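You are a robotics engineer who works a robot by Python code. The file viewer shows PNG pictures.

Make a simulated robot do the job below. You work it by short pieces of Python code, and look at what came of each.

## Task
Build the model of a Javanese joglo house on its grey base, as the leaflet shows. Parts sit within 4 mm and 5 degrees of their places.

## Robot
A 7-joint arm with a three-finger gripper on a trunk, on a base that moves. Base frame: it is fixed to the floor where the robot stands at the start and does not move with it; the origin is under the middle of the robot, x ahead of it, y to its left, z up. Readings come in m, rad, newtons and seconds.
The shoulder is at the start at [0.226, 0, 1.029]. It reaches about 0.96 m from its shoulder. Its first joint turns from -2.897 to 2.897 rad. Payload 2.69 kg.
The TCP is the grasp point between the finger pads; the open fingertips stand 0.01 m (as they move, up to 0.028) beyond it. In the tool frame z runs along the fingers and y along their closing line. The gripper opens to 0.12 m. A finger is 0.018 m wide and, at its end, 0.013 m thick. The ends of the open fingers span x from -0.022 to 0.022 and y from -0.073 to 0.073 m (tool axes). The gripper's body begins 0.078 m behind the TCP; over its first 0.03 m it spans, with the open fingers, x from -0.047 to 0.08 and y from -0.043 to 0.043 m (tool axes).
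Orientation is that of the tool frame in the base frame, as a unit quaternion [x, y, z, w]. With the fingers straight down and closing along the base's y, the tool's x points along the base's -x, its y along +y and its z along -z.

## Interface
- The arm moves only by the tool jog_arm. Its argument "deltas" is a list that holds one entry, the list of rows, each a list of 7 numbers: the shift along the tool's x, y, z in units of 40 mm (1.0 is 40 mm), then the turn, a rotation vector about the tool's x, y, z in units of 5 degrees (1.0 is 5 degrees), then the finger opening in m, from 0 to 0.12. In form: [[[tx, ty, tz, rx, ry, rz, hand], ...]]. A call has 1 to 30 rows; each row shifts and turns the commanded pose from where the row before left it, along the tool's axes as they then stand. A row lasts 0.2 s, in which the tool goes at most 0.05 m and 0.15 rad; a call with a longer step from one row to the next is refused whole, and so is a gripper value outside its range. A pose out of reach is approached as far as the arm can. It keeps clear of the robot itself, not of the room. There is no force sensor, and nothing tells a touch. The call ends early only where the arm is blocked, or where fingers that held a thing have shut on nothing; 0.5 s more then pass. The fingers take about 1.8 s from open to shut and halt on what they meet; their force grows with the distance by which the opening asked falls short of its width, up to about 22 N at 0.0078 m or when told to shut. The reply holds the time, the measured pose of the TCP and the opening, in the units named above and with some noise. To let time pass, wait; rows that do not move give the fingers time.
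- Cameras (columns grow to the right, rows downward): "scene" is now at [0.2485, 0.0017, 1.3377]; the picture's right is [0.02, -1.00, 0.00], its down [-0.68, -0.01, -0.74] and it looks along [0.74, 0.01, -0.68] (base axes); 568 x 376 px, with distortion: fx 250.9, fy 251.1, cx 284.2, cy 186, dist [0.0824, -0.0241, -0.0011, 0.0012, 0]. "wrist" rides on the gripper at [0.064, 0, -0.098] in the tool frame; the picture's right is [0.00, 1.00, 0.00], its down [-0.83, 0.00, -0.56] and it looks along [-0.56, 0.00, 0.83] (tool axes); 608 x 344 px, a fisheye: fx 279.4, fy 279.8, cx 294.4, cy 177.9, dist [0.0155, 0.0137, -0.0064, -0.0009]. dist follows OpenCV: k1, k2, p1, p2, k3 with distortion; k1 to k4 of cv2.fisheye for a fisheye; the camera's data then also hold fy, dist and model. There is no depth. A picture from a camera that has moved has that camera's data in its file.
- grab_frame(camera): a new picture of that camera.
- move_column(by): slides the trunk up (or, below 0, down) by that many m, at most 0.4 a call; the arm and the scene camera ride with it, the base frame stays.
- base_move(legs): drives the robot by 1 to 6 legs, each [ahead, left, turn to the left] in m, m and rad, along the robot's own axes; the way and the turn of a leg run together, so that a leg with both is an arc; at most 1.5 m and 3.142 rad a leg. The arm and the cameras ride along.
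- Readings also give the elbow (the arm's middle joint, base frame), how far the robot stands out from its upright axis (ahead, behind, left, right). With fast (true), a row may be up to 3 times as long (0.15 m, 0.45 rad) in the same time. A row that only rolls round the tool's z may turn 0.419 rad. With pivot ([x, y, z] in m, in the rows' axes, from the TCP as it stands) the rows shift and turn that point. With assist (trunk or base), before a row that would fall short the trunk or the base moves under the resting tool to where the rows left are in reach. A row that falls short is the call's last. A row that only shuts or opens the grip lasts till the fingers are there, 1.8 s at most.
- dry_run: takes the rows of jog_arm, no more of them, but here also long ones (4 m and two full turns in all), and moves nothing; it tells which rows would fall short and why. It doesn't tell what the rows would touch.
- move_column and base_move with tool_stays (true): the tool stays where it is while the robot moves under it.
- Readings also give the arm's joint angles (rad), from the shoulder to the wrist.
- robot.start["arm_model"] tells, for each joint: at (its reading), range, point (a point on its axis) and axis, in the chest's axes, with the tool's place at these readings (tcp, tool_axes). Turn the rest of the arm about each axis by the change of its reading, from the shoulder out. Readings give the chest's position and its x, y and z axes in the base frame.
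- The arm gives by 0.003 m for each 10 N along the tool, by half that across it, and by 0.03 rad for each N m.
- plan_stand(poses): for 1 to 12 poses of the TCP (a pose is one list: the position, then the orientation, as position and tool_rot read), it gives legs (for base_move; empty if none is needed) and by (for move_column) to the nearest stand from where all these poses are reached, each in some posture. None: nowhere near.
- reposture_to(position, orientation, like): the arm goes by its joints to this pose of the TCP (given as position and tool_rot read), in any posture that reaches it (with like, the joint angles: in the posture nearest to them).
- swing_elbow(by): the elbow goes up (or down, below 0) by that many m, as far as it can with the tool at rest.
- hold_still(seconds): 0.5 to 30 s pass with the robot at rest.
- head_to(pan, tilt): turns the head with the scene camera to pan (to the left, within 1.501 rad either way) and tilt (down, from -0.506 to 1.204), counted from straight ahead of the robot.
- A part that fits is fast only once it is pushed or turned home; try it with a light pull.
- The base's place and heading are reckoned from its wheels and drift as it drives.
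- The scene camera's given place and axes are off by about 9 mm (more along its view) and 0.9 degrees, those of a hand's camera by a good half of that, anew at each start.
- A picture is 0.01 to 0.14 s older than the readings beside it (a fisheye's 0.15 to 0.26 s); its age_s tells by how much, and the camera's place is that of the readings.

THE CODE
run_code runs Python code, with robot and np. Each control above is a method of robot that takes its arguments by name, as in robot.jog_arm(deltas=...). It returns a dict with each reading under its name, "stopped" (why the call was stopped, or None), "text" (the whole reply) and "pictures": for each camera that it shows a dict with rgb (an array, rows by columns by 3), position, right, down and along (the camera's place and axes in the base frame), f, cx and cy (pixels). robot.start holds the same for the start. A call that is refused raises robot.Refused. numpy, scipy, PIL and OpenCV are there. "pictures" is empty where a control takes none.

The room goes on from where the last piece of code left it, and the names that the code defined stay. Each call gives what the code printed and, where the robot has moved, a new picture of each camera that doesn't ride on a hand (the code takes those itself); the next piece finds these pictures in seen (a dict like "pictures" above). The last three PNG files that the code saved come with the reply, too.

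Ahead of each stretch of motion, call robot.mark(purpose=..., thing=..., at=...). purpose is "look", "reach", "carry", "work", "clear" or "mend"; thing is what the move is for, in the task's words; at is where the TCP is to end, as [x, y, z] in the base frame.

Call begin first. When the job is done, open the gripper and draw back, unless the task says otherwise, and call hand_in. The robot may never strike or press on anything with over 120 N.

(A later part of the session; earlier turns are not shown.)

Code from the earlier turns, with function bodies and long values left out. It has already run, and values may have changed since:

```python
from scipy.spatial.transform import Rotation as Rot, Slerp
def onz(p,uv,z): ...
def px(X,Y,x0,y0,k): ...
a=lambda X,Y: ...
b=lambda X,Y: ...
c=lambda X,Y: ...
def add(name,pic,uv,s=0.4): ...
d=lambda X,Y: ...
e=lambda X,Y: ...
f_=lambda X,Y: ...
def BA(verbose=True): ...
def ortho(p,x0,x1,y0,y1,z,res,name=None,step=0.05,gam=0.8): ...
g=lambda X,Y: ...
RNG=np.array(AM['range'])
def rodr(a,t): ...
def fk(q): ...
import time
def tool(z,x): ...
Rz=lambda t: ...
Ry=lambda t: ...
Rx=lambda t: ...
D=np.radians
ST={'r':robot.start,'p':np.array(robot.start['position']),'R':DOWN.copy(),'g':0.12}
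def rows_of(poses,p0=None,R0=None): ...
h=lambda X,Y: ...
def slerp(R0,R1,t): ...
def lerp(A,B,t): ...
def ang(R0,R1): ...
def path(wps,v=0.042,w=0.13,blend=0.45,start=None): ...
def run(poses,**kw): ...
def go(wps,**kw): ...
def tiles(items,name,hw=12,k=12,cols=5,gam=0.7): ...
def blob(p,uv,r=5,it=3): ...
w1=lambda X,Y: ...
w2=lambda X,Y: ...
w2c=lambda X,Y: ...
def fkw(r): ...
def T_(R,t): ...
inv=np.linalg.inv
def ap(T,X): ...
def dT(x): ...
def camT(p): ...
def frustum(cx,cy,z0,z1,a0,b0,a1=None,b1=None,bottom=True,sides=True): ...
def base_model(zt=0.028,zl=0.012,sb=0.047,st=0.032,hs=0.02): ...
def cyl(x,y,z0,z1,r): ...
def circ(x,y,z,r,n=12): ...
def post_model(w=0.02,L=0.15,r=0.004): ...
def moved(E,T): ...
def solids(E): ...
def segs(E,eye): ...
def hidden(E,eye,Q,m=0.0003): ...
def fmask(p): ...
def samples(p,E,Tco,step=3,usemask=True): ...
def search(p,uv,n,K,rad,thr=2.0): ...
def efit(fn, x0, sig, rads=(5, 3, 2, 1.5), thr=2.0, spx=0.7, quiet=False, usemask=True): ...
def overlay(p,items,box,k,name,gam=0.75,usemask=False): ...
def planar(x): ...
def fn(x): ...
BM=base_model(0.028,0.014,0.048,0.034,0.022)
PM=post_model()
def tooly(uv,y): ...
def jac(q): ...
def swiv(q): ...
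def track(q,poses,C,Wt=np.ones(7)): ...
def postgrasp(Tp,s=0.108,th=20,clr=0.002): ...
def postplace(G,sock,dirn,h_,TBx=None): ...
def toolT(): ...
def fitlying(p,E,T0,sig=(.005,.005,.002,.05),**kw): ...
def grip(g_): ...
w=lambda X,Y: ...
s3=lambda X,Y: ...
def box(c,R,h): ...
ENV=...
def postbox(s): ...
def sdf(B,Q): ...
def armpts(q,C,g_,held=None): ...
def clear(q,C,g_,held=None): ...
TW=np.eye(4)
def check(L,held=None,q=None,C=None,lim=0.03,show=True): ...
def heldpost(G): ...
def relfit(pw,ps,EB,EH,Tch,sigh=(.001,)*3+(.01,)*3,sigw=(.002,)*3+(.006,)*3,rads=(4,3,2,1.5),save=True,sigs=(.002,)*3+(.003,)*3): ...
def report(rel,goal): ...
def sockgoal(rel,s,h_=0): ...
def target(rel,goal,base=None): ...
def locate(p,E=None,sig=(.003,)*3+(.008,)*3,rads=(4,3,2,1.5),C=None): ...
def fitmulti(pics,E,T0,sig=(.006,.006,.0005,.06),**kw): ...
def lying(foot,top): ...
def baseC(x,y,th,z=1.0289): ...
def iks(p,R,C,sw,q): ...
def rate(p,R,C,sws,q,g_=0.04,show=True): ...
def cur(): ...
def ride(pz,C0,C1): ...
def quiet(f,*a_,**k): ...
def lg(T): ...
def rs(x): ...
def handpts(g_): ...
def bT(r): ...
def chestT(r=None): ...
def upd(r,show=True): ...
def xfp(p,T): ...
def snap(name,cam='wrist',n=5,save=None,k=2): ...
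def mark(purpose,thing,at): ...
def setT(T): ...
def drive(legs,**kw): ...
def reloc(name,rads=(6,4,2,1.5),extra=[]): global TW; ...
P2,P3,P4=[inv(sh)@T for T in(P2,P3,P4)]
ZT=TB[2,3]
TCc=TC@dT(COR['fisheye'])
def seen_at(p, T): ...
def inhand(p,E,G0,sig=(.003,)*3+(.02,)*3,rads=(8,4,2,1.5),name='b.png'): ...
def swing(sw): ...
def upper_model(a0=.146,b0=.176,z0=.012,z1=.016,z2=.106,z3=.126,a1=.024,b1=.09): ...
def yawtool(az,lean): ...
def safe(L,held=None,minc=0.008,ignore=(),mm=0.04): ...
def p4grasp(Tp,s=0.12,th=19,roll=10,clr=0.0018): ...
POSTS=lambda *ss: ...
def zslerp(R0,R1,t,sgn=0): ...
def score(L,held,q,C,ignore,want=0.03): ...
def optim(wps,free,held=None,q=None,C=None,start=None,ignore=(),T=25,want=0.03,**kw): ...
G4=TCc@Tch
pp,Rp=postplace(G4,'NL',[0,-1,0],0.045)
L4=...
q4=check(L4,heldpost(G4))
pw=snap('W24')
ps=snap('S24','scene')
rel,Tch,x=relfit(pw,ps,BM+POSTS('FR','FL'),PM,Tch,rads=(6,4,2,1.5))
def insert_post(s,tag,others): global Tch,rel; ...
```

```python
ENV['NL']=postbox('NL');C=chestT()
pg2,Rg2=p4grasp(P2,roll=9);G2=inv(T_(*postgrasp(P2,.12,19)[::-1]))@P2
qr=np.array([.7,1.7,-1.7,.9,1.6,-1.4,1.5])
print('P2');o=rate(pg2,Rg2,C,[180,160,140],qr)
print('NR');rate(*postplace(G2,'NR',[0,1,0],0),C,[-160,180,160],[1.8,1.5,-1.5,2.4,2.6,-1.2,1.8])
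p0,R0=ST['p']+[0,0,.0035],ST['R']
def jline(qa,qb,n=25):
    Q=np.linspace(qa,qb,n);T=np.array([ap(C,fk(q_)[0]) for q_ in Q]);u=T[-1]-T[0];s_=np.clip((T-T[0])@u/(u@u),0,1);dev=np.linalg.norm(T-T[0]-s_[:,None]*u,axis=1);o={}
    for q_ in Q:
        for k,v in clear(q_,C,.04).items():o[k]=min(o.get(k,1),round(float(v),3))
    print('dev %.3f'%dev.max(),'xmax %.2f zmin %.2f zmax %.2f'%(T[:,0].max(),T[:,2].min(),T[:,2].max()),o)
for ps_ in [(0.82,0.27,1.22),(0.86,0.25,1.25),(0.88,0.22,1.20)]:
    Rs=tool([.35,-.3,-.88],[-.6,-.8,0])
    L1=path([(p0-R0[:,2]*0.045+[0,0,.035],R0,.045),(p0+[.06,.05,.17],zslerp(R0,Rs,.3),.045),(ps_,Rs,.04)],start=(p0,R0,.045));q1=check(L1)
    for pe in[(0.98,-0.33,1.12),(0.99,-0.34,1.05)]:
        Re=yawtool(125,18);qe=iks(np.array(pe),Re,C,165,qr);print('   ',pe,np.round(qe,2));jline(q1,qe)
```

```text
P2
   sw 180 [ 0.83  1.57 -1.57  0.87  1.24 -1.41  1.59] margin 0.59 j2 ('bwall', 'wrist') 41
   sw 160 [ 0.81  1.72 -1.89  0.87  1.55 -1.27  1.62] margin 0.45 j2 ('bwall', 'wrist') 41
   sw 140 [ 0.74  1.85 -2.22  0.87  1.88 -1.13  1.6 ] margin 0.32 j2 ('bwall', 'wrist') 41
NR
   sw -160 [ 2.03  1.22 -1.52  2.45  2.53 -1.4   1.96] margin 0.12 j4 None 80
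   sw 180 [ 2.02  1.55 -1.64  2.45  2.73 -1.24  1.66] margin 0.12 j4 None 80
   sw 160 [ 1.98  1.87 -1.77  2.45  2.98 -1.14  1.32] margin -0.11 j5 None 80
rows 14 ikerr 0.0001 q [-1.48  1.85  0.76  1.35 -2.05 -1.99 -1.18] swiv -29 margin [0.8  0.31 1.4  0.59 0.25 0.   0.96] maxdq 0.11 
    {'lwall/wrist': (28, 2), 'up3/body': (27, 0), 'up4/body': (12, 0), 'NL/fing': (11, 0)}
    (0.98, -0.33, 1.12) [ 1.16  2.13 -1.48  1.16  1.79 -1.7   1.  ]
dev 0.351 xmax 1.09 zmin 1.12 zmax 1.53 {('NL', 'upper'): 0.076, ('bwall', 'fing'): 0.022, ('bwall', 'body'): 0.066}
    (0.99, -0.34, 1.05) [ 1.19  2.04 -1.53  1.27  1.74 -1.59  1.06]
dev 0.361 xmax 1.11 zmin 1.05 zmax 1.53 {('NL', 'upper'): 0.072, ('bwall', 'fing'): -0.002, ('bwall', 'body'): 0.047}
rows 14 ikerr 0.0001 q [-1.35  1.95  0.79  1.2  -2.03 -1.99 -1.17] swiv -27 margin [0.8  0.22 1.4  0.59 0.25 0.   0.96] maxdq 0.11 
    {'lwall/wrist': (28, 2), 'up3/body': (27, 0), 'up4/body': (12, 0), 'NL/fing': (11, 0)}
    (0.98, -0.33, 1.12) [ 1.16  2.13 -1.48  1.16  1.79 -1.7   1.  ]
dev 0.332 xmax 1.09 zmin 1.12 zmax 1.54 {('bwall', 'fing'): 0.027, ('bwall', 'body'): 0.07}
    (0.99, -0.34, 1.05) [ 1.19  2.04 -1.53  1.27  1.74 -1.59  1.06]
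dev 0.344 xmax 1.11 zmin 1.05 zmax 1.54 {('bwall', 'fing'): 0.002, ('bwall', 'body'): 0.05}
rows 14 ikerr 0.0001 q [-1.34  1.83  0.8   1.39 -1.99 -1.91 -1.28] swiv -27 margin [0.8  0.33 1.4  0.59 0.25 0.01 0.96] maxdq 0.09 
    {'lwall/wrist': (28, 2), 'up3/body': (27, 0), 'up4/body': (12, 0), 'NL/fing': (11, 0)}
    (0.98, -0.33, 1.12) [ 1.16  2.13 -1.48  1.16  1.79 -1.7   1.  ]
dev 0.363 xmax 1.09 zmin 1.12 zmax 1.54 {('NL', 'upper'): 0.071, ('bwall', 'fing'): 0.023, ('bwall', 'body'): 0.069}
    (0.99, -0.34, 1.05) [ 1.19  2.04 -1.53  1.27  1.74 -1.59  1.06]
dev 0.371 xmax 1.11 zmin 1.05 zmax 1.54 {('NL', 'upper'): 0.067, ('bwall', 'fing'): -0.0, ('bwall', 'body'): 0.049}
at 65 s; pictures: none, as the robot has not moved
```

```python
for ps_,Rs,pe,Re in [((0.97,-0.40,1.09),yawtool(150,10),(1.03,-0.42,0.99),yawtool(120,8)),((1.0,-0.36,1.10),yawtool(160,12),(1.04,-0.40,0.99),yawtool(120,8)),((1.02,-0.37,1.07),yawtool(160,10),(1.045,-0.40,0.99),yawtool(120,8))]:
    L1=path([(p0-R0[:,2]*0.04+[0,0,.04],R0,.045),(p0+[.07,.04,.19],tool([.3,-.7,-.65],[0,-.6,.8]),.045),((0.9,-0.02,1.22),tool([.5,-.2,-.85],[-.8,-.5,0]),.04),(ps_,Rs,.04)],start=(p0,R0,.045));q1=check(L1,lim=.06)
    for sw in(180,-165):
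        qe=iks(np.array(pe),Re,C,sw,qr);print('   ',pe,qe)
        if qe is not None:jline(q1,qe)
```

```text
rows 27 ikerr 0.0001 q [ 0.15  2.03  1.5   0.89 -1.8  -1.76 -0.56] swiv 9 margin [0.8  0.05 1.06 0.59 0.25 0.02 0.91] maxdq 0.15 
    {'lwall/wrist': (35, 2), 'lwall/fore': (45, 2), 'up2/body': (51, 0), 'up3/body': (28, 0), 'up3/fore': (54, 0), 'up4/body': (14, 0), 'up4/wrist': (43, 0), 'up4/fore': (40, 0), 'FL/fing': (59, 2), 'NL/fing': (10, 0)}
    (1.03, -0.42, 0.99) [ 0.8677  1.8312 -1.4959  0.5371  1.5476 -1.7279  0.7162]
dev 0.271 xmax 1.10 zmin 0.99 zmax 1.35 {('bwall', 'fing'): 0.028, ('bwall', 'body'): 0.044}
    (1.03, -0.42, 0.99) [ 0.8536  1.7633 -1.2467  0.537   1.2931 -1.7963  0.7056]
dev 0.234 xmax 1.08 zmin 0.99 zmax 1.32 {('bwall', 'fing'): 0.044, ('bwall', 'body'): 0.057}
rows 26 ikerr 0.0001 q [ 0.08  2.05  1.51  0.9  -1.78 -1.75 -0.66] swiv 9 margin [0.8  0.04 1.06 0.59 0.25 0.02 0.91] maxdq 0.16 
    {'lwall/wrist': (35, 2), 'lwall/fore': (45, 2), 'up2/body': (51, 0), 'up3/body': (28, 0), 'up3/fore': (54, 0), 'up4/body': (14, 0), 'up4/wrist': (43, 0), 'up4/fore': (40, 0), 'FL/fing': (59, 2), 'NL/fing': (10, 0)}
    (1.04, -0.4, 0.99) [ 0.8539  1.8307 -1.491   0.5729  1.5475 -1.7322  0.7659]
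dev 0.272 xmax 1.11 zmin 0.99 zmax 1.37 {('bwall', 'fing'): 0.015, ('bwall', 'body'): 0.034}
    (1.04, -0.4, 0.99) [ 0.8386  1.7585 -1.2433  0.573   1.2941 -1.8051  0.7547]
dev 0.234 xmax 1.10 zmin 0.99 zmax 1.33 {('bwall', 'fing'): 0.031, ('bwall', 'body'): 0.045}
rows 26 ikerr 0.0001 q [ 0.16  1.99  1.55  0.76 -1.75 -1.74 -0.59] swiv 8 margin [0.81 0.06 1.02 0.59 0.25 0.02 0.91] maxdq 0.17 
    {'lwall/wrist': (35, 2), 'lwall/fore': (45, 2), 'up2/body': (51, 0), 'up3/body': (28, 0), 'up3/fore': (54, 0), 'up4/body': (14, 0), 'up4/wrist': (43, 0), 'up4/fore': (40, 0), 'FL/fing': (59, 2), 'NL/fing': (10, 0)}
    (1.045, -0.4, 0.99) [ 0.8161  1.8316 -1.4999  0.5075  1.5411 -1.7302  0.7365]
dev 0.241 xmax 1.11 zmin 0.99 zmax 1.31 {('bwall', 'fing'): 0.018, ('bwall', 'body'): 0.033, ('bwall', 'wrist'): 0.079}
    (1.045, -0.4, 0.99) [ 0.803   1.7673 -1.2495  0.5074  1.2857 -1.7949  0.7261]
dev 0.207 xmax 1.09 zmin 0.99 zmax 1.27 {('bwall', 'fing'): 0.033, ('bwall', 'body'): 0.044}
at 65 s; pictures: none, as the robot has not moved
```

```python
A_=(np.array([1.04,-0.35,0.95]),yawtool(130,14),.036)
L1=optim([(p0-R0[:,2]*0.04+[0,0,.04],R0,.045),(p0+[.07,.04,.17],tool([.3,-.7,-.65],[0,-.6,.8]),.045),((0.9,-0.02,1.16),tool([.5,-.2,-.85],[-.8,-.5,0]),.04),((1.0,-0.27,1.06),yawtool(150,20),.036),A_],[1,2,3],start=(p0,R0,.045),want=.05,T=40);q1=check(L1,lim=.07)
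q_=q1
for sw in(-20,-50,-90):q_=iks(A_[0],A_[1],C,sw,q_);print(sw,np.round(q_,2),ap(C,fk(q_)[2][3]),clear(q_,C,.04))
for sw in(-80,-90):
    qq=iks(A_[0],A_[1],C,sw,q_);L2=path([(pg2-Rg2[:,2]*.08,Rg2,.033),(pg2-Rg2[:,2]*.03,Rg2,.033)],start=A_);q2=check(L2,q=qq,lim=.06)
```

```text
optim 348 119.9 111.9 [array([0.618, 0.191, 1.099]), array([ 0.872, -0.095,  1.081]), array([ 0.967, -0.241,  0.994])]
rows 27 ikerr 0.0001 q [-0.07  1.77  1.46  1.1  -1.66 -1.51 -0.17] swiv 1 margin [0.81 0.29 1.1  0.43 0.21 0.02 0.91] maxdq 0.17 
    {'lwall/wrist': (38, 2), 'lwall/fore': (47, 2), 'up2/body': (51, 0), 'up3/body': (28, 0), 'up3/wrist': (66, 0), 'up3/fore': (54, 0), 'up4/body': (14, 0), 'up4/wrist': (43, 0), 'up4/fore': (41, 0), 'FL/fing': (64, 0), 'NL/fing': (10, 0), 'FR/fing': (54, 10), 'NL/upper': (50, 14), 'FR/elbow': (50, 25), 'FR/upper': (49, 26)}
-20 [-0.03  1.59  1.16  1.1  -1.35 -1.7  -0.16] [ 0.8029 -0.0328  1.0529] {('bwall', 'body'): np.float64(0.07816112590220053), ('FR', 'elbow'): np.float64(0.025711259120914993), ('FR', 'upper'): np.float64(0.013516950375540647)}
-50 [ 0.14  1.37  0.69  1.1  -0.87 -1.95 -0.03] [ 0.7943 -0.0811  0.9877] {('bwall', 'body'): np.float64(0.07816270443477802), ('FR', 'elbow'): np.float64(0.03207573950045909), ('FR', 'upper'): np.float64(0.024729496669476096)}
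-90 [ 0.49  1.25  0.    1.1  -0.11 -2.12  0.32] [ 0.7543 -0.1746  0.9516] {('bwall', 'body'): np.float64(0.07816099338674365)}
rows 8 ikerr 0.0001 q [ 0.14  1.22  0.58  0.93 -0.76 -1.67  0.84] swiv -59 margin [2.64 0.86 1.99 0.9  2.1  0.   2.16] maxdq 0.16 
    {'bwall/body': (26, 7), 'FR/elbow': (17, 5), 'FR/upper': (18, 5), 'bwall/fing': (20, 7), 'leaf/fore': (37, 7), 'bwall/wrist': (38, 7), 'bwall/fore': (55, 7), 'table/fing': (34, 7), 'bwall/cam': (52, 7)}
rows 8 ikerr 0.0001 q [ 0.13  1.22  0.6   0.93 -0.77 -1.67  0.84] swiv -58 margin [2.65 0.85 1.96 0.9  2.08 0.01 2.16] maxdq 0.16 
    {'bwall/body': (26, 7), 'FR/elbow': (15, 5), 'FR/upper': (16, 5), 'bwall/fing': (20, 7), 'leaf/fore': (36, 7), 'bwall/wrist': (38, 7), 'bwall/fore': (55, 7), 'table/fing': (34, 7), 'bwall/cam': (52, 7)}
at 65 s; pictures: none, as the robot has not moved
```

```python
for A_ in [(np.array([1.05,-0.47,0.95]),yawtool(150,35),.036),(np.array([1.05,-0.45,0.93]),tool([.5,-.1,-.85],[-.7,.7,0]),.036),(np.array([1.06,-0.43,0.92]),tool([.45,.05,-.89],[-.6,.8,0]),.036)]:
    q_=q1;print('==',A_[0])
    for sw in(5,-20,-50,-90):q_=iks(A_[0],A_[1],C,sw,q_);print(sw,np.round(q_,2),ap(C,fk(q_)[2][3]),{k:round(float(v),3) for k,v in clear(q_,C,.04).items()})
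    for sw in(-80,-90):
        qq=iks(A_[0],A_[1],C,sw,q_);L2=path([(pg2-Rg2[:,2]*.08,Rg2,.033),(pg2-Rg2[:,2]*.03,Rg2,.033)],start=A_);q2=check(L2,q=qq,lim=.06)
```

```text
== [ 1.05 -0.47  0.95]
5 [ 0.08  1.76  1.55  1.18 -1.32 -1.22 -0.8 ] [ 0.7919 -0.072   1.1023] {('FR', 'elbow'): 0.072, ('FR', 'upper'): 0.063}
-20 [ 0.13  1.53  1.18  1.18 -0.98 -1.44 -0.69] [ 0.7958 -0.0874  1.0302] {('FR', 'elbow'): 0.059, ('FR', 'upper'): 0.035}
-50 [ 0.29  1.29  0.72  1.18 -0.54 -1.64 -0.49] [ 0.774  -0.1347  0.9589] {('FR', 'elbow'): 0.079, ('FR', 'upper'): 0.068}
-90 [ 0.68  1.16  0.    1.18  0.09 -1.73 -0.11] [ 0.7109 -0.2246  0.9196] {('low', 'elbow'): 0.064, ('low', 'upper'): 0.064, ('low2', 'elbow'): 0.071, ('low2', 'upper'): 0.073}
rows 11 ikerr 0.0001 q [ 0.27  1.16  0.25  0.93 -0.46 -1.75  0.96] swiv -77 margin [2.31 0.98 2.31 0.9  2.4  0.17 2.04] maxdq 0.14 
    {'bwall/fing': (20, 10), 'bwall/body': (26, 10), 'FR/elbow': (47, 8), 'FR/upper': (51, 8), 'bwall/wrist': (40, 10), 'leaf/fore': (59, 9), 'table/fing': (34, 10), 'bwall/cam': (52, 10), 'bwall/fore': (55, 10)}
rows 11 ikerr 0.0001 q [ 0.36  1.15  0.06  0.93 -0.29 -1.78  1.03] swiv -87 margin [2.2  1.   2.5  0.9  2.57 0.14 1.97] maxdq 0.14 
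    {'low/elbow': (56, 2), 'bwall/fing': (20, 10), 'bwall/body': (26, 10), 'bwall/wrist': (41, 10), 'table/fing': (34, 10), 'bwall/cam': (52, 10), 'bwall/fore': (55, 10)}
== [ 1.05 -0.45  0.93]
5 [ 0.15  1.75  1.56  1.11 -1.25 -1.39 -0.42] [ 0.788  -0.0961  1.0959] {('FR', 'upper'): 0.072}
-20 [ 0.19  1.52  1.19  1.11 -0.89 -1.59 -0.31] [ 0.7902 -0.1097  1.0284] {('FR', 'elbow'): 0.077, ('FR', 'upper'): 0.051}
-50 [ 0.35  1.3   0.72  1.11 -0.42 -1.76 -0.1 ] [ 0.7674 -0.1523  0.9617] {}
-90 [ 0.71  1.17  0.    1.11  0.26 -1.79  0.27] [ 0.7055 -0.2338  0.9249] {('low', 'elbow'): 0.068, ('low', 'upper'): 0.068, ('low2', 'elbow'): 0.075, ('low2', 'upper'): 0.075}
rows 9 ikerr 0.0000 q [ 0.34  1.15  0.09  0.93 -0.32 -1.78  1.02] swiv -85 margin [2.27 0.99 2.39 0.9  2.54 0.14 1.98] maxdq 0.14 
    {'bwall/fing': (20, 8), 'bwall/body': (26, 8), 'bwall/wrist': (41, 8), 'table/fing': (34, 8), 'bwall/cam': (52, 8), 'bwall/fore': (55, 8)}
rows 9 ikerr 0.0000 q [ 0.43  1.15 -0.1   0.93 -0.14 -1.79  1.1 ] swiv -95 margin [2.17 1.   2.46 0.9  2.63 0.13 1.9 ] maxdq 0.13 
    {'bwall/fing': (20, 8), 'low/elbow': (57, 2), 'bwall/body': (26, 8), 'bwall/wrist': (42, 8), 'table/fing': (34, 8), 'bwall/cam': (52, 8), 'bwall/fore': (55, 8)}
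== [ 1.06 -0.43  0.92]
5 [ 0.24  1.74  1.58  0.92 -1.26 -1.52 -0.18] [ 0.7794 -0.1272  1.0922] {('bwall', 'fing'): 0.07}
-20 [ 0.27  1.55  1.19  0.92 -0.87 -1.69 -0.08] [ 0.7808 -0.1379  1.0377] {('bwall', 'fing'): 0.07, ('FR', 'upper'): 0.075}
-50 [ 0.41  1.36  0.71  0.92 -0.36 -1.82  0.11] [ 0.7622 -0.172   0.9839] {('bwall', 'fing'): 0.07}
-90 [ 0.7   1.26  0.    0.92  0.35 -1.82  0.42] [ 0.7124 -0.2377  0.9541] {('bwall', 'fing'): 0.07}
rows 8 ikerr 0.0001 q [ 0.38  1.15  0.01  0.93 -0.24 -1.79  1.06] swiv -90 margin [2.26 0.92 2.4  0.9  2.62 0.13 1.95] maxdq 0.13 
    {'bwall/fing': (20, 7), 'bwall/body': (26, 7), 'bwall/wrist': (41, 7), 'table/fing': (34, 7), 'bwall/cam': (52, 7), 'bwall/fore': (55, 7)}
rows 8 ikerr 0.0001 q [ 0.47  1.15 -0.18  0.93 -0.07 -1.8   1.13] swiv -100 margin [2.18 0.93 2.38 0.9  2.54 0.12 1.87] maxdq 0.13 
    {'bwall/fing': (20, 7), 'bwall/body': (26, 7), 'bwall/wrist': (43, 7), 'table/fing': (34, 7), 'bwall/cam': (52, 7), 'bwall/fore': (55, 7)}
at 65 s; pictures: none, as the robot has not moved
```

```python
A_=(np.array([1.05,-0.44,0.925]),tool([.45,.03,-.89],[-.6,.8,0]),.036)
L1=optim([(p0-R0[:,2]*0.035+[0,0,.04],R0,.045),(p0+[.07,.03,.16],tool([.35,-.7,-.6],[0,-.6,.8]),.045),((0.88,-0.07,1.12),tool([.5,-.2,-.85],[-.8,-.5,0]),.04),((0.99,-0.33,1.03),yawtool(160,28),.036),A_],[1,2,3],start=(p0,R0,.045),want=.065,T=50,ignore=('NL/fing','up4/body','up3/body','lwall/wrist','up4/fore','up4/wrist'));q1=check(L1,lim=.07)
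print(np.round(track(ST['r']['joint angles'],L1,C)[:,:7],2)[::2]);print(robot.dry_run(deltas=[rows_of(L1[:30])])['text'])
```

```text
optim 514 78.6 60.3 [array([0.633, 0.107, 1.09 ]), array([ 0.839, -0.115,  1.11 ]), array([ 0.966, -0.33 ,  0.966])]
rows 30 ikerr 0.0001 q [ 0.25  1.85  1.79  0.95 -1.48 -1.41 -0.22] swiv 18 margin [0.8  0.24 0.78 0.23 0.25 0.03 0.82] maxdq 0.13 
    {'lwall/wrist': (44, 1), 'lwall/fore': (52, 1), 'up2/body': (52, 0), 'up3/body': (28, 0), 'up3/wrist': (66, 0), 'up3/fore': (54, 0), 'up4/body': (14, 0), 'up4/wrist': (44, 0), 'up4/fore': (41, 0), 'FL/fing': (62, 2), 'NL/fing': (10, 2), 'FR/fing': (67, 10), 'NL/upper': (64, 19)}
[[-2.06  0.99  1.16  1.98 -2.54 -1.98 -2.05]
 [-2.04  1.11  1.03  2.02 -2.61 -1.88 -2.1 ]
 [-2.06  1.22  0.86  2.23 -2.59 -1.65 -2.19]
 [-1.92  1.35  0.76  2.32 -2.52 -1.5  -2.15]
 [-1.76  1.49  0.73  2.34 -2.42 -1.43 -2.08]
 [-1.59  1.61  0.75  2.31 -2.31 -1.39 -1.99]
 [-1.42  1.74  0.79  2.26 -2.19 -1.37 -1.88]
 [-1.24  1.84  0.88  2.2  -2.06 -1.34 -1.75]
 [-1.04  1.91  1.02  2.13 -1.93 -1.3  -1.6 ]
 [-0.83  1.92  1.18  2.03 -1.8  -1.24 -1.42]
 [-0.61  1.89  1.34  1.88 -1.71 -1.19 -1.21]
 [-0.39  1.87  1.46  1.67 -1.66 -1.21 -0.95]
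 [-0.17  1.88  1.57  1.44 -1.62 -1.28 -0.71]
 [ 0.03  1.88  1.67  1.22 -1.56 -1.36 -0.48]
 [ 0.21  1.86  1.77  1.   -1.49 -1.41 -0.27]]
every row is in reach
at 65 s; pictures: scene
```

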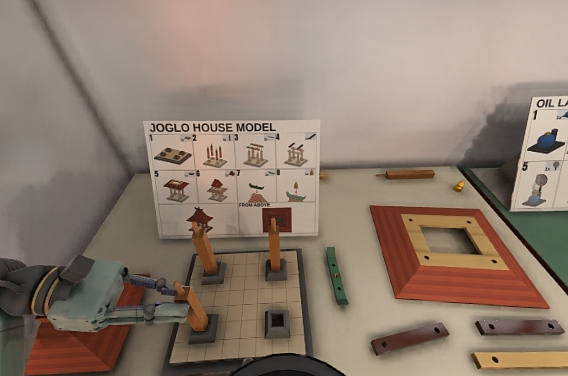

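```python
mark('clear','third post',p0);run([(p0,R0,0.0),(p0,R0,0.045)]);mark('reach','post at the far right',pg2);r=run(L1)
p=snap('W26',save='a.png');snap('S26','scene',save='b.png',k=3)
q_=np.array(ST['r']['joint angles'])
for sw in(0,-20,-50,-90):q_=iks(ST['p'],ST['R'],chestT(),sw,q_);print(sw,np.round(q_,2),ap(C,fk(q_)[2][3]),{k:round(float(v),3) for k,v in clear(q_,chestT(),.04).items()})
```

```text
t 66.0 stopped None pos [0.6255 0.1781 0.9335] err mm [-0.3 -2.9  0.9] deg [ 0.07 -0.14 -0.09] grip 0.0453 
  q [-2.077, 0.96, 1.189, 2.011, -2.513, -1.97, -2.044] sw -40 elbow [0.3252, 0.2701, 0.8379] chest [0.3436, -0.01, 1.0318]
t 72.4 stopped None pos [ 1.0499 -0.4431  0.922 ] err mm [-0.1 -3.1 -3. ] deg [ 0.5  -0.03 -0.19] grip 0.0362 
  q [0.255, 1.831, 1.752, 0.941, -1.438, -1.436, -0.218] sw 16 elbow [0.7733, -0.1322, 1.1187] chest [0.344, -0.0106, 1.0316]
0 [ 0.24  1.71  1.5   0.95 -1.2  -1.56 -0.19] [ 0.7806 -0.1275  1.0841] {}
-20 [ 0.27  1.55  1.19  0.95 -0.88 -1.7  -0.11] [ 0.7806 -0.1383  1.039 ] {('FR', 'upper'): 0.076}
-50 [ 0.41  1.36  0.71  0.95 -0.38 -1.84  0.08] [ 0.7611 -0.1739  0.9829] {}
-90 [ 0.72  1.25  0.    0.95  0.34 -1.84  0.41] [ 0.7083 -0.2418  0.952 ] {}
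at 72 s; pictures: scene, a.png, b.png
```

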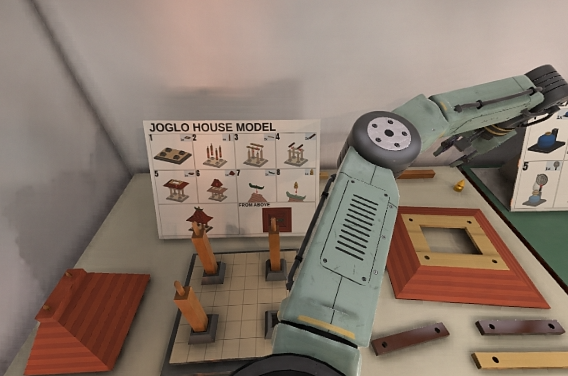

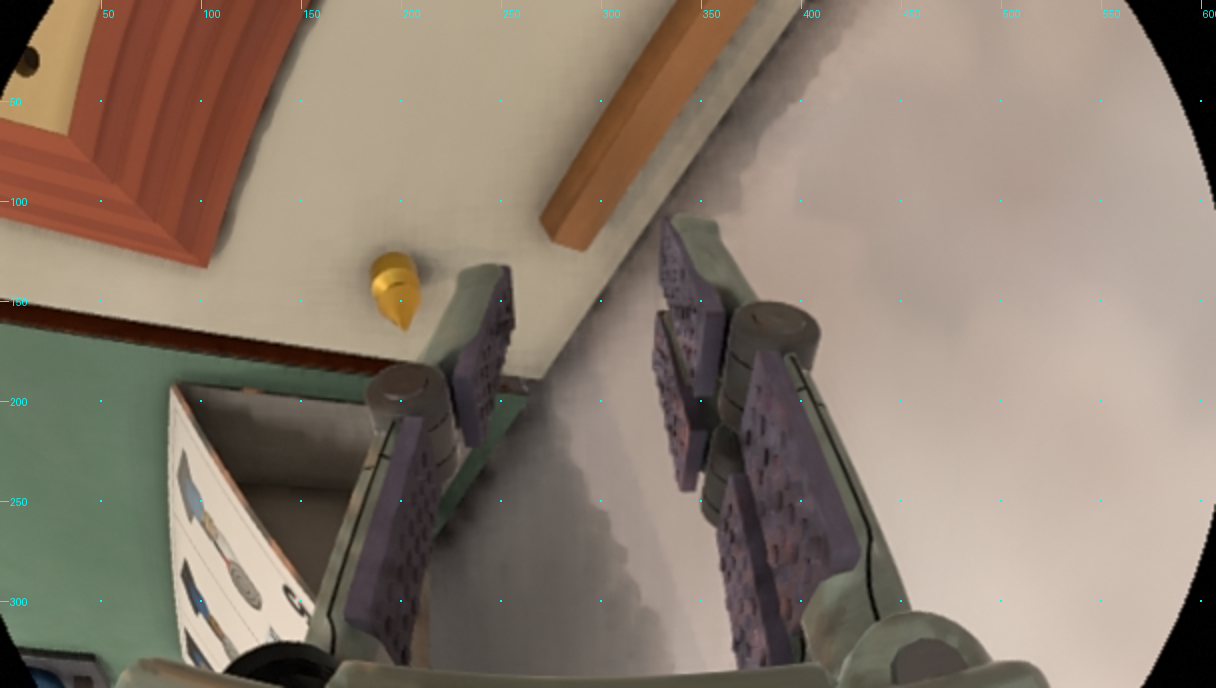

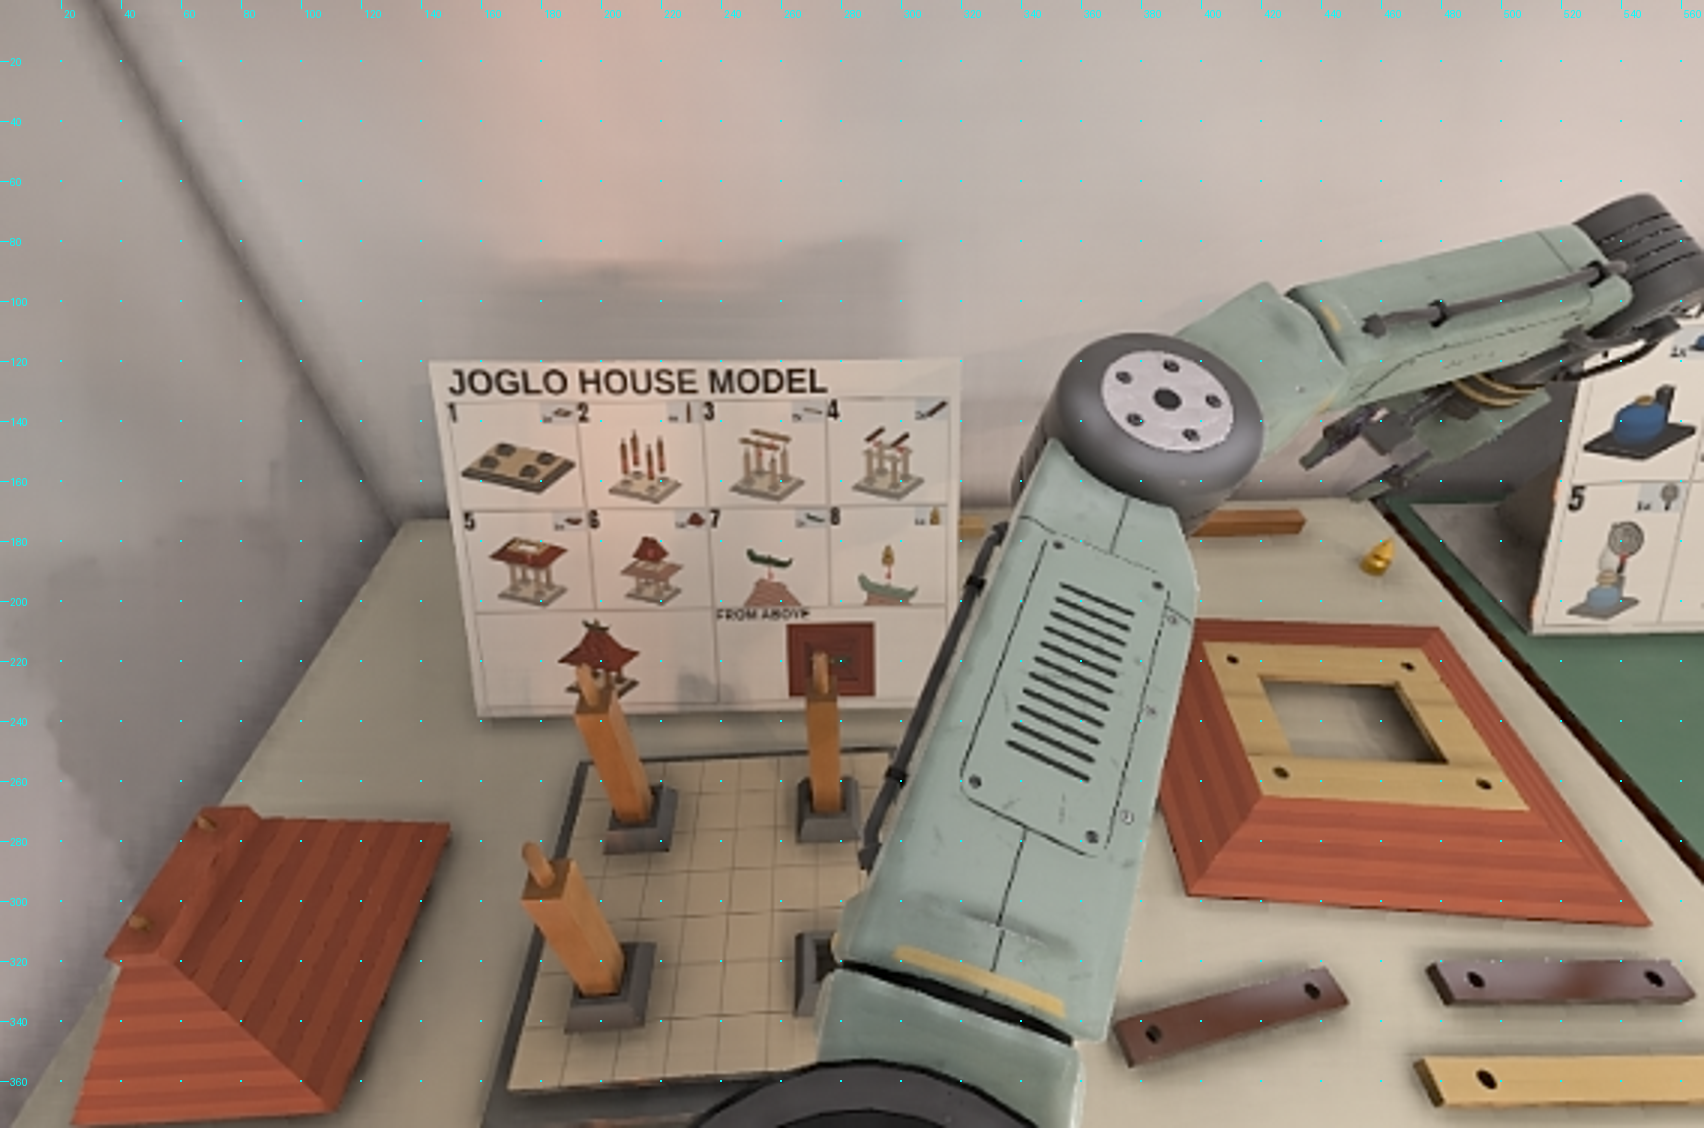

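```python
r=robot.swing_elbow(by=-0.18);upd(r);print(r['text'][:300])
qn=np.array(r['joint angles']);C=chestT()
for sw in(-130,-160,180):
    qe=iks(ST['p'],ST['R'],C,sw,qn+[0,0,-.5,0,.5,0,0]);print(sw,qe);jline(qn,qe)
L2=path([(pg2-Rg2[:,2]*.08,Rg2,.033),(pg2-Rg2[:,2]*.03,Rg2,.033)]);q2=check(L2,lim=.06)
```

```text
t 74.9 stopped None pos [ 1.0489 -0.4428  0.9218] err mm [-1.1 -2.8 -3.2] deg [ 0.17  0.13 -0.11] grip 0.0362 
  q [0.609, 1.262, 0.246, 0.942, 0.098, -1.859, 0.3] sw -76 elbow [0.7294, -0.2191, 0.9542] chest [0.344, -0.0105, 1.0316]
time: 74.9
position: [1.0488, -0.4442, 0.9218]
tool_rot: [0.459, 0.858, 0.123, 0.196]
gripper_width: 0.0362
joint angles: [0.609, 1.262, 0.246, 0.942, 0.098, -1.859, 0.3]
elbow: [0.7294, -0.2191, 0.9542]
trunk travel left (down, up): [-0.608, 0.005]
robot x, y, heading: [0.2227, -0.0075, -0.0]
stand
-130 [ 1.0243  1.3587 -0.7068  0.9523  1.0063 -1.6445  0.6606]
dev 0.042 xmax 1.06 zmin 0.92 zmax 0.96 {('bwall', 'fing'): 0.066}
-160 [ 1.1635  1.5523 -1.1904  0.9521  1.4708 -1.4197  0.7378]
dev 0.097 xmax 1.09 zmin 0.92 zmax 1.01 {('bwall', 'fing'): 0.039, ('bwall', 'body'): 0.077}
180 [ 1.1991  1.7076 -1.4991  0.9518  1.7839 -1.2607  0.7285]
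dev 0.141 xmax 1.11 zmin 0.92 zmax 1.04 {('bwall', 'fing'): 0.015, ('bwall', 'body'): 0.055}
rows 8 ikerr 0.0001 q [ 0.35  1.15  0.08  0.94 -0.31 -1.78  1.03] swiv -86 margin [2.28 0.92 2.33 0.9  2.55 0.13 1.98] maxdq 0.14 
    {'bwall/fing': (20, 7), 'bwall/body': (26, 7), 'table/fing': (34, 7), 'bwall/cam': (52, 7), 'bwall/wrist': (41, 7), 'bwall/fore': (55, 7)}
at 75 s; pictures: scene
```

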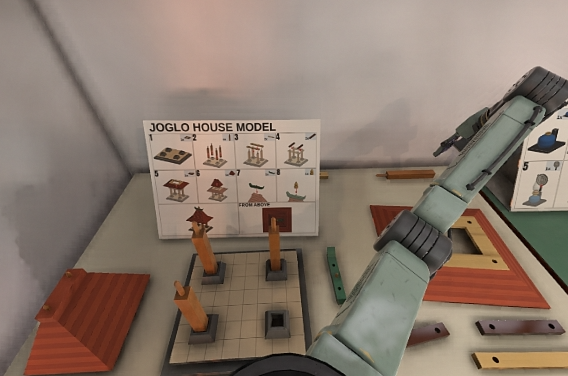

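```python
B_=(np.array([1.055,-0.375,0.895]),slerp(ST['R'],Rg2,.6),.036)
for sw in(-140,-160,-175):
    qe=iks(B_[0],B_[1],C,sw,qn+[0,0,-.5,0,.5,0,0]);print(sw,qe);jline(qn,qe)
    L2=path([(pg2-Rg2[:,2]*.07,Rg2,.033),(pg2,Rg2,.033)],start=B_);q2=check(L2,q=qe,lim=.03)
    pp,Rp=postplace(G2,'NR',[0,1,0],0.04)
    L3=path([(pg2+[-.02,0,.09],Rg2,0),((0.85,-0.2,1.0),zslerp(Rg2,Rp,.5),0),(pp+[0.0,-.03,.04],Rp,0),(pp,Rp,0)],start=L2[-1]);check(L3,heldpost(G2),q=q2,lim=.05)
```

```text
-140 [ 1.0033  1.3114 -0.9036  1.2143  0.841  -1.7358  1.2296]
dev 0.057 xmax 1.07 zmin 0.89 zmax 0.97 {('bwall', 'fing'): 0.062}
rows 6 ikerr 0.0001 q [ 0.76  1.33 -1.    0.88  0.69 -1.63  1.45] swiv -145 margin [1.89 0.8  1.56 0.84 2.04 0.25 1.53] maxdq 0.10 
    {'bwall/fing': (16, 5), 'table/fing': (6, 5), 'bwall/body': (22, 5)}
rows 19 ikerr 0.0001 q [ 1.7   0.67 -0.98  2.45  2.4  -1.76  2.53] swiv -121 margin [1.16 0.74 1.57 0.12 0.37 0.   0.47] maxdq 0.23 
    {'table/fing': (21, 0), 'table/held': (12, 0), 'bwall/fing': (21, 0), 'bwall/body': (25, 0), 'bwall/wrist': (44, 0), 'bwall/held': (41, 0), 'table/elbow': (37, 15), 'base/held': (16, 18), 'table/fore': (32, 18)}
-160 [ 1.1023  1.4843 -1.2083  1.2142  1.1376 -1.5698  1.3387]
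dev 0.107 xmax 1.09 zmin 0.90 zmax 1.02 {('bwall', 'fing'): 0.04, ('bwall', 'body'): 0.072}
rows 6 ikerr 0.0001 q [ 0.82  1.46 -1.33  0.88  1.   -1.52  1.55] swiv -165 margin [1.79 0.64 1.24 0.84 1.74 0.38 1.42] maxdq 0.11 
    {'bwall/fing': (16, 5), 'table/fing': (6, 5), 'bwall/body': (22, 5)}
rows 19 ikerr 0.0001 q [ 1.7   0.67 -0.98  2.45  2.4  -1.76  2.53] swiv -121 margin [1.16 0.62 1.25 0.12 0.37 0.   0.47] maxdq 0.15 
    {'table/fing': (21, 0), 'table/held': (12, 0), 'bwall/fing': (21, 0), 'bwall/body': (25, 0), 'bwall/wrist': (44, 0), 'bwall/held': (41, 0), 'table/elbow': (38, 15), 'base/held': (16, 18), 'table/fore': (32, 18)}
-175 [ 1.1398  1.6286 -1.4242  1.2142  1.3496 -1.4286  1.3867]
dev 0.151 xmax 1.11 zmin 0.90 zmax 1.05 {('bwall', 'fing'): 0.019, ('bwall', 'body'): 0.056}
rows 6 ikerr 0.0001 q [ 0.83  1.57 -1.56  0.88  1.23 -1.42  1.6 ] swiv -179 margin [1.76 0.52 1.01 0.84 1.53 0.5  1.37] maxdq 0.11 
    {'bwall/fing': (16, 5), 'table/fing': (6, 5), 'bwall/body': (22, 5)}
rows 19 ikerr 0.0001 q [ 1.88  0.91 -1.21  2.45  2.48 -1.58  2.33] swiv -138 margin [0.98 0.49 1.01 0.12 0.29 0.17 0.67] maxdq 0.12 
    {'table/fing': (21, 0), 'table/held': (12, 0), 'bwall/fing': (21, 0), 'bwall/body': (25, 0), 'bwall/wrist': (44, 0), 'bwall/held': (41, 0), 'base/held': (16, 18)}
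at 75 s; pictures: none, as the robot has not moved
```

```python
def reposture(p_,R_,like):
    T=inv(TW)@T_(R_,p_);r=robot.reposture_to(position=[float(v) for v in T[:3,3]],orientation=[float(v) for v in Rot.from_matrix(T[:3,:3]).as_quat()],like=[float(v) for v in like]);setT(T_(R_,p_));upd(r);return r
qe=iks(B_[0],B_[1],C,-140,qn+[0,0,-.5,0,.5,0,0]);r=reposture(B_[0],B_[1],qe)
assert r['joint angles'][2]<-.4
r=swing(150)
p=snap('W27',save='a.png');P2b=fitlying(p,PM,P2,rads=(8,5,3,2,1.5));overlay(p,[(PM,inv(camT(p))@P2b)],None,None,'b.png');print(p4grasp(seen_at(p,P2b),roll=9)[0]-pg2)
```

```text
t 77.3 stopped None pos [ 1.0549 -0.3753  0.8953] err mm [-0.1 -0.3  0.3] deg [-0.11  0.11  0.28] grip 0.0362 
  q [0.981, 1.288, -0.846, 1.215, 0.791, -1.763, 1.203] sw -137 elbow [0.6656, -0.2912, 0.9501] chest [0.3443, -0.0105, 1.0305]
by 0.20776977750767087
t 79.3 stopped None pos [ 1.0563 -0.3748  0.896 ] err mm [1.3 0.2 1. ] deg [-0.11  0.11  0.28] grip 0.0362 
  q [1.098, 1.984, -1.957, 1.216, 1.88, -1.073, 1.367] sw 149 elbow [0.6256, -0.2959, 1.1614] chest [0.3443, -0.0105, 1.0304]
n [191] med px 0.16
d [-0.0022  0.0011 -0.0009 -0.0052] sd [0.0003 0.0002 0.0005 0.0013]
[-0.0004  0.0003 -0.0017]
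at 79 s; pictures: scene, a.png, b.png
```

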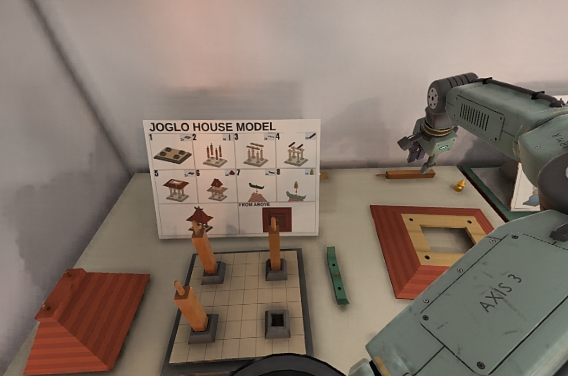

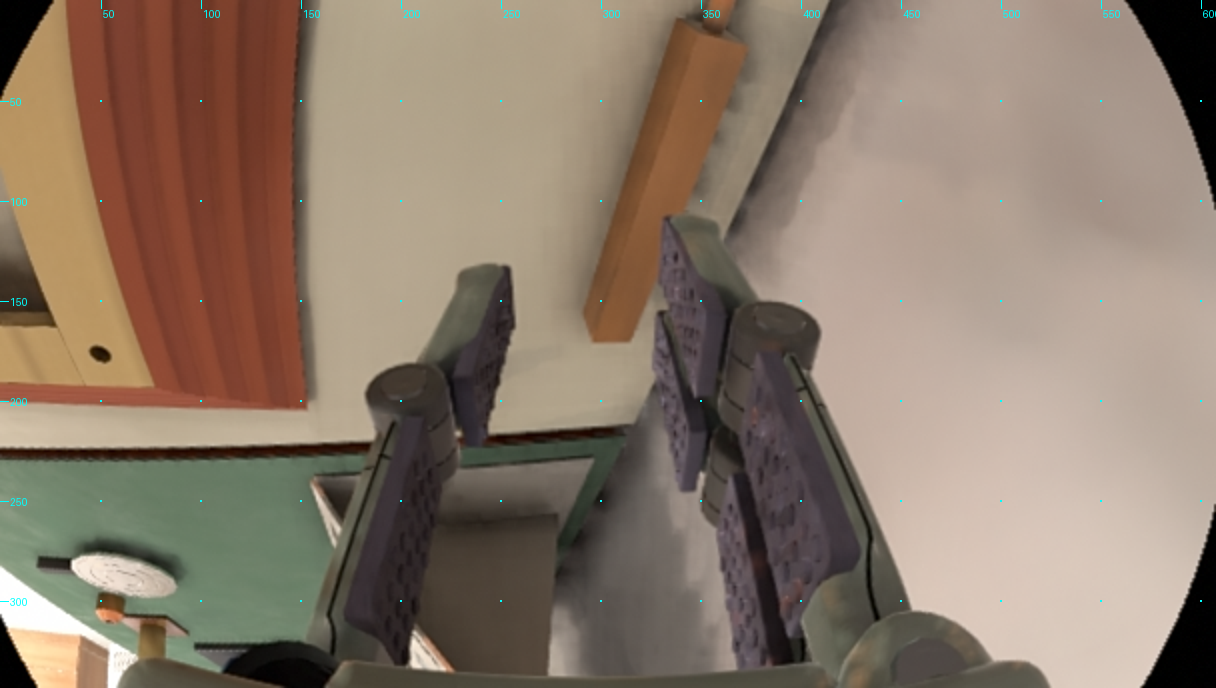

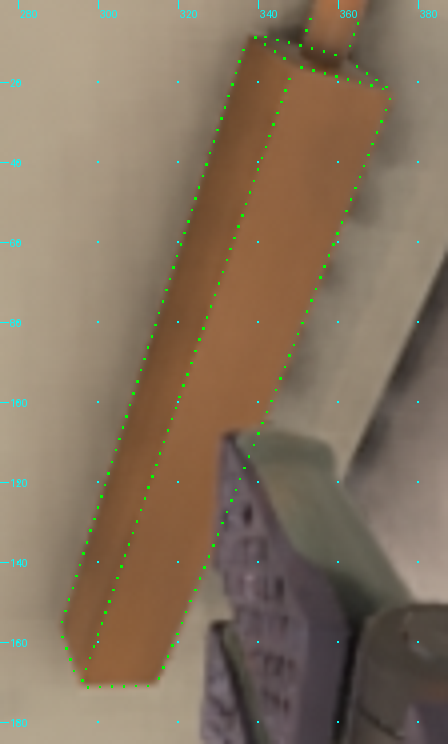

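```python
print('edge',onz(p,[w(830,2),w(735,225)],ZT),sdf(ENV['bwall'],onz(p,[w(830,2),w(735,225)],ZT)))
P2s=seen_at(p,P2b);pg2,Rg2=p4grasp(P2s,s=.115,roll=6,clr=.002)
run(safe(path([(pg2-Rg2[:,2]*.06,Rg2,.034),(pg2,Rg2,.034)],v=.025),minc=.004));grip(0.0)
P2r=T_(rodr(P2s[:3,2],-D(6))@P2s[:3,:3],P2s[:3,3]+[0,0,.001])
pw=snap('W28',save='a.png');Tch=inhand(pw,PM,inv(toolT())@P2r,sig=(.003,)*3+(.02,.02,.05));G2=TCc@Tch;print(G2)
pp,Rp=postplace(G2,'NR',[0,1,0],0.04)
L3=optim([(pg2+[-.015,0,.07],Rg2,0),((0.85,-0.2,0.99),zslerp(Rg2,Rp,.5),0),(pp+[0.0,-.02,.035],Rp,0),(pp,Rp,0)],[1],heldpost(G2),want=.045,T=20);check(L3,heldpost(G2),lim=.05)
```

```text
edge [[ 1.1636 -0.2946  0.7778]
 [ 1.1731 -0.4076  0.7778]] [ 0.0012 -0.0015]
rows 7 ikerr 0.0001 q [ 0.71  1.78 -2.13  0.75  1.8  -1.23  1.54] swiv 146 margin [1.8  0.18 0.43 0.72 0.99 0.74 1.43] maxdq 0.13 
    {'bwall/fing': (13, 6), 'table/fing': (6, 6), 'bwall/body': (17, 6)}
t 81.1 stopped None pos [ 1.1139 -0.3506  0.8121] err mm [-0.2  0.3 -0.2] deg [ 0.15 -0.09  0.06] grip 0.0334 
  q [0.735, 1.747, -2.019, 0.761, 1.693, -1.276, 1.553] sw 152 elbow [0.732, -0.2248, 1.0794] chest [0.3443, -0.0105, 1.0309]
t 82.0 stopped None pos [ 1.1127 -0.3511  0.8133] err mm [-1.4 -0.2  1. ] deg [ 0.15 -0.09  0.06] grip 0.0204 
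  q [0.735, 1.749, -2.018, 0.763, 1.693, -1.276, 1.553] sw 152 elbow [0.7298, -0.2267, 1.0812] chest [0.3443, -0.0106, 1.0309]
n [184] med px 0.15
inhand [-0.0006  0.001  -0.0002  0.0078 -0.0043  0.0224] [0.0003 0.0002 0.0003 0.001  0.0023 0.0073]
[[ 0.3303 -0.0004  0.9439 -0.1078]
 [-0.0237 -0.9997  0.0078 -0.0009]
 [ 0.9436 -0.025  -0.3302  0.0626]
 [ 0.      0.      0.      1.    ]]
optim 240 86.9 71.3 [array([ 0.997, -0.178,  0.978])]
rows 22 ikerr 0.0001 q [ 2.02  1.3  -1.42  2.47  2.64 -1.35  1.98] swiv -162 margin [0.84 0.23 0.55 0.1  0.17 0.64 0.61] maxdq 0.16 
    {'table/fing': (21, 0), 'table/held': (13, 0), 'bwall/fing': (22, 0), 'bwall/body': (20, 0), 'bwall/cam': (45, 0), 'bwall/wrist': (35, 0), 'bwall/held': (42, 0), 'bwall/fore': (40, 0), 'leaf/held': (47, 11), 'base/held': (16, 21), 'FR/fing': (42, 18), 'FR/held': (45, 17)}
at 82 s; pictures: scene, a.png, b.png
```

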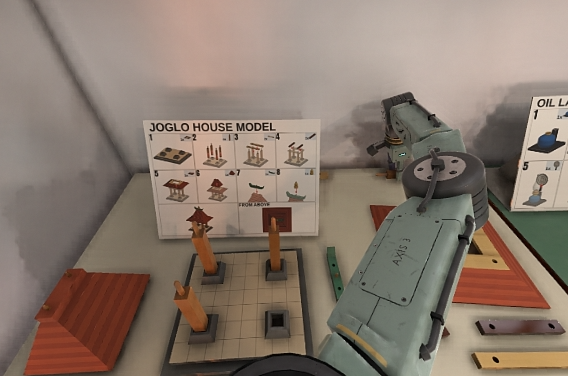

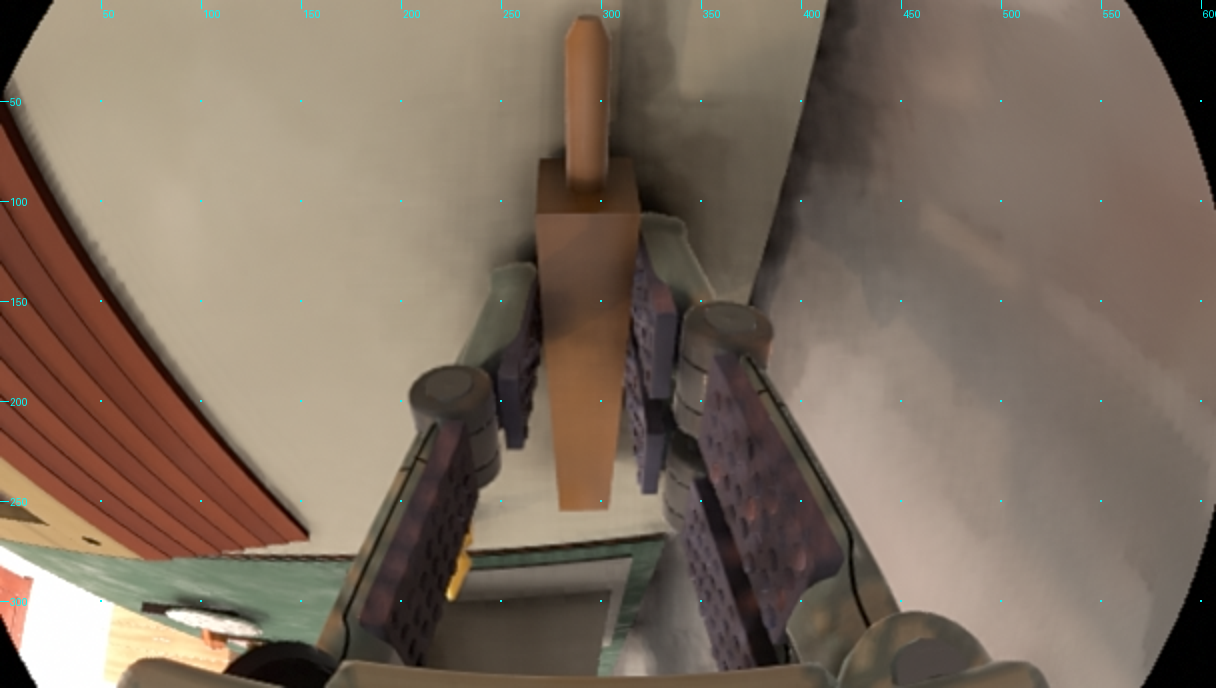

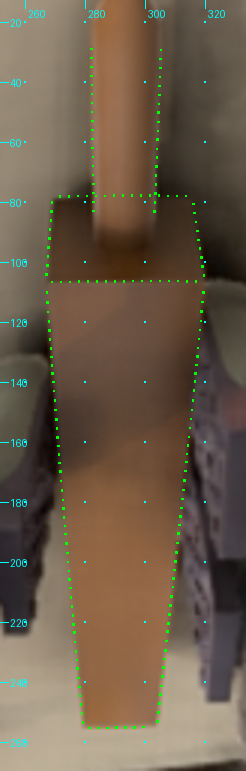

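```python
mark('carry','fourth post to the near right socket',pp-[0,0,.04]);r=run(safe(L3,heldpost(G2)))
pw=snap('W29');ps=snap('S29','scene');rel,Tch,x=relfit(pw,ps,BM+POSTS('FR','FL','NL'),PM,Tch,rads=(6,4,2,1.5));report(rel,sockgoal(rel,'NR'))
```

```text
rows 22 ikerr 0.0001 q [ 2.02  1.3  -1.42  2.47  2.64 -1.35  1.98] swiv -162 margin [0.84 0.23 0.55 0.1  0.17 0.64 0.61] maxdq 0.16 
    {'table/fing': (21, 0), 'table/held': (13, 0), 'bwall/fing': (22, 0), 'bwall/body': (20, 0), 'base/held': (16, 21)}
t 86.8 stopped None pos [ 0.6403 -0.0071  0.9683] err mm [-0.5  1.8  0.1] deg [-0.02 -0.17 -0.25] grip 0.0202 
  q [2.019, 1.267, -1.405, 2.477, 2.627, -1.356, 2.012] sw -160 elbow [0.327, -0.3351, 0.9282] chest [0.3444, -0.0106, 1.0305]
n [520, 168, 622, 44] med px 0.14
[[ 0.0003  0.0022 -0.0051 -0.0011  0.0031  0.0028]
 [ 0.      0.     -0.0007 -0.0001  0.0047  0.0003]
 [ 0.0019  0.0004  0.0009 -0.0005 -0.0029  0.0025]]
offset mm [-0.32 -2.58 41.1 ] deg [-0.4  -0.22 -0.39]
at 87 s; pictures: scene, a.png, b.png
```

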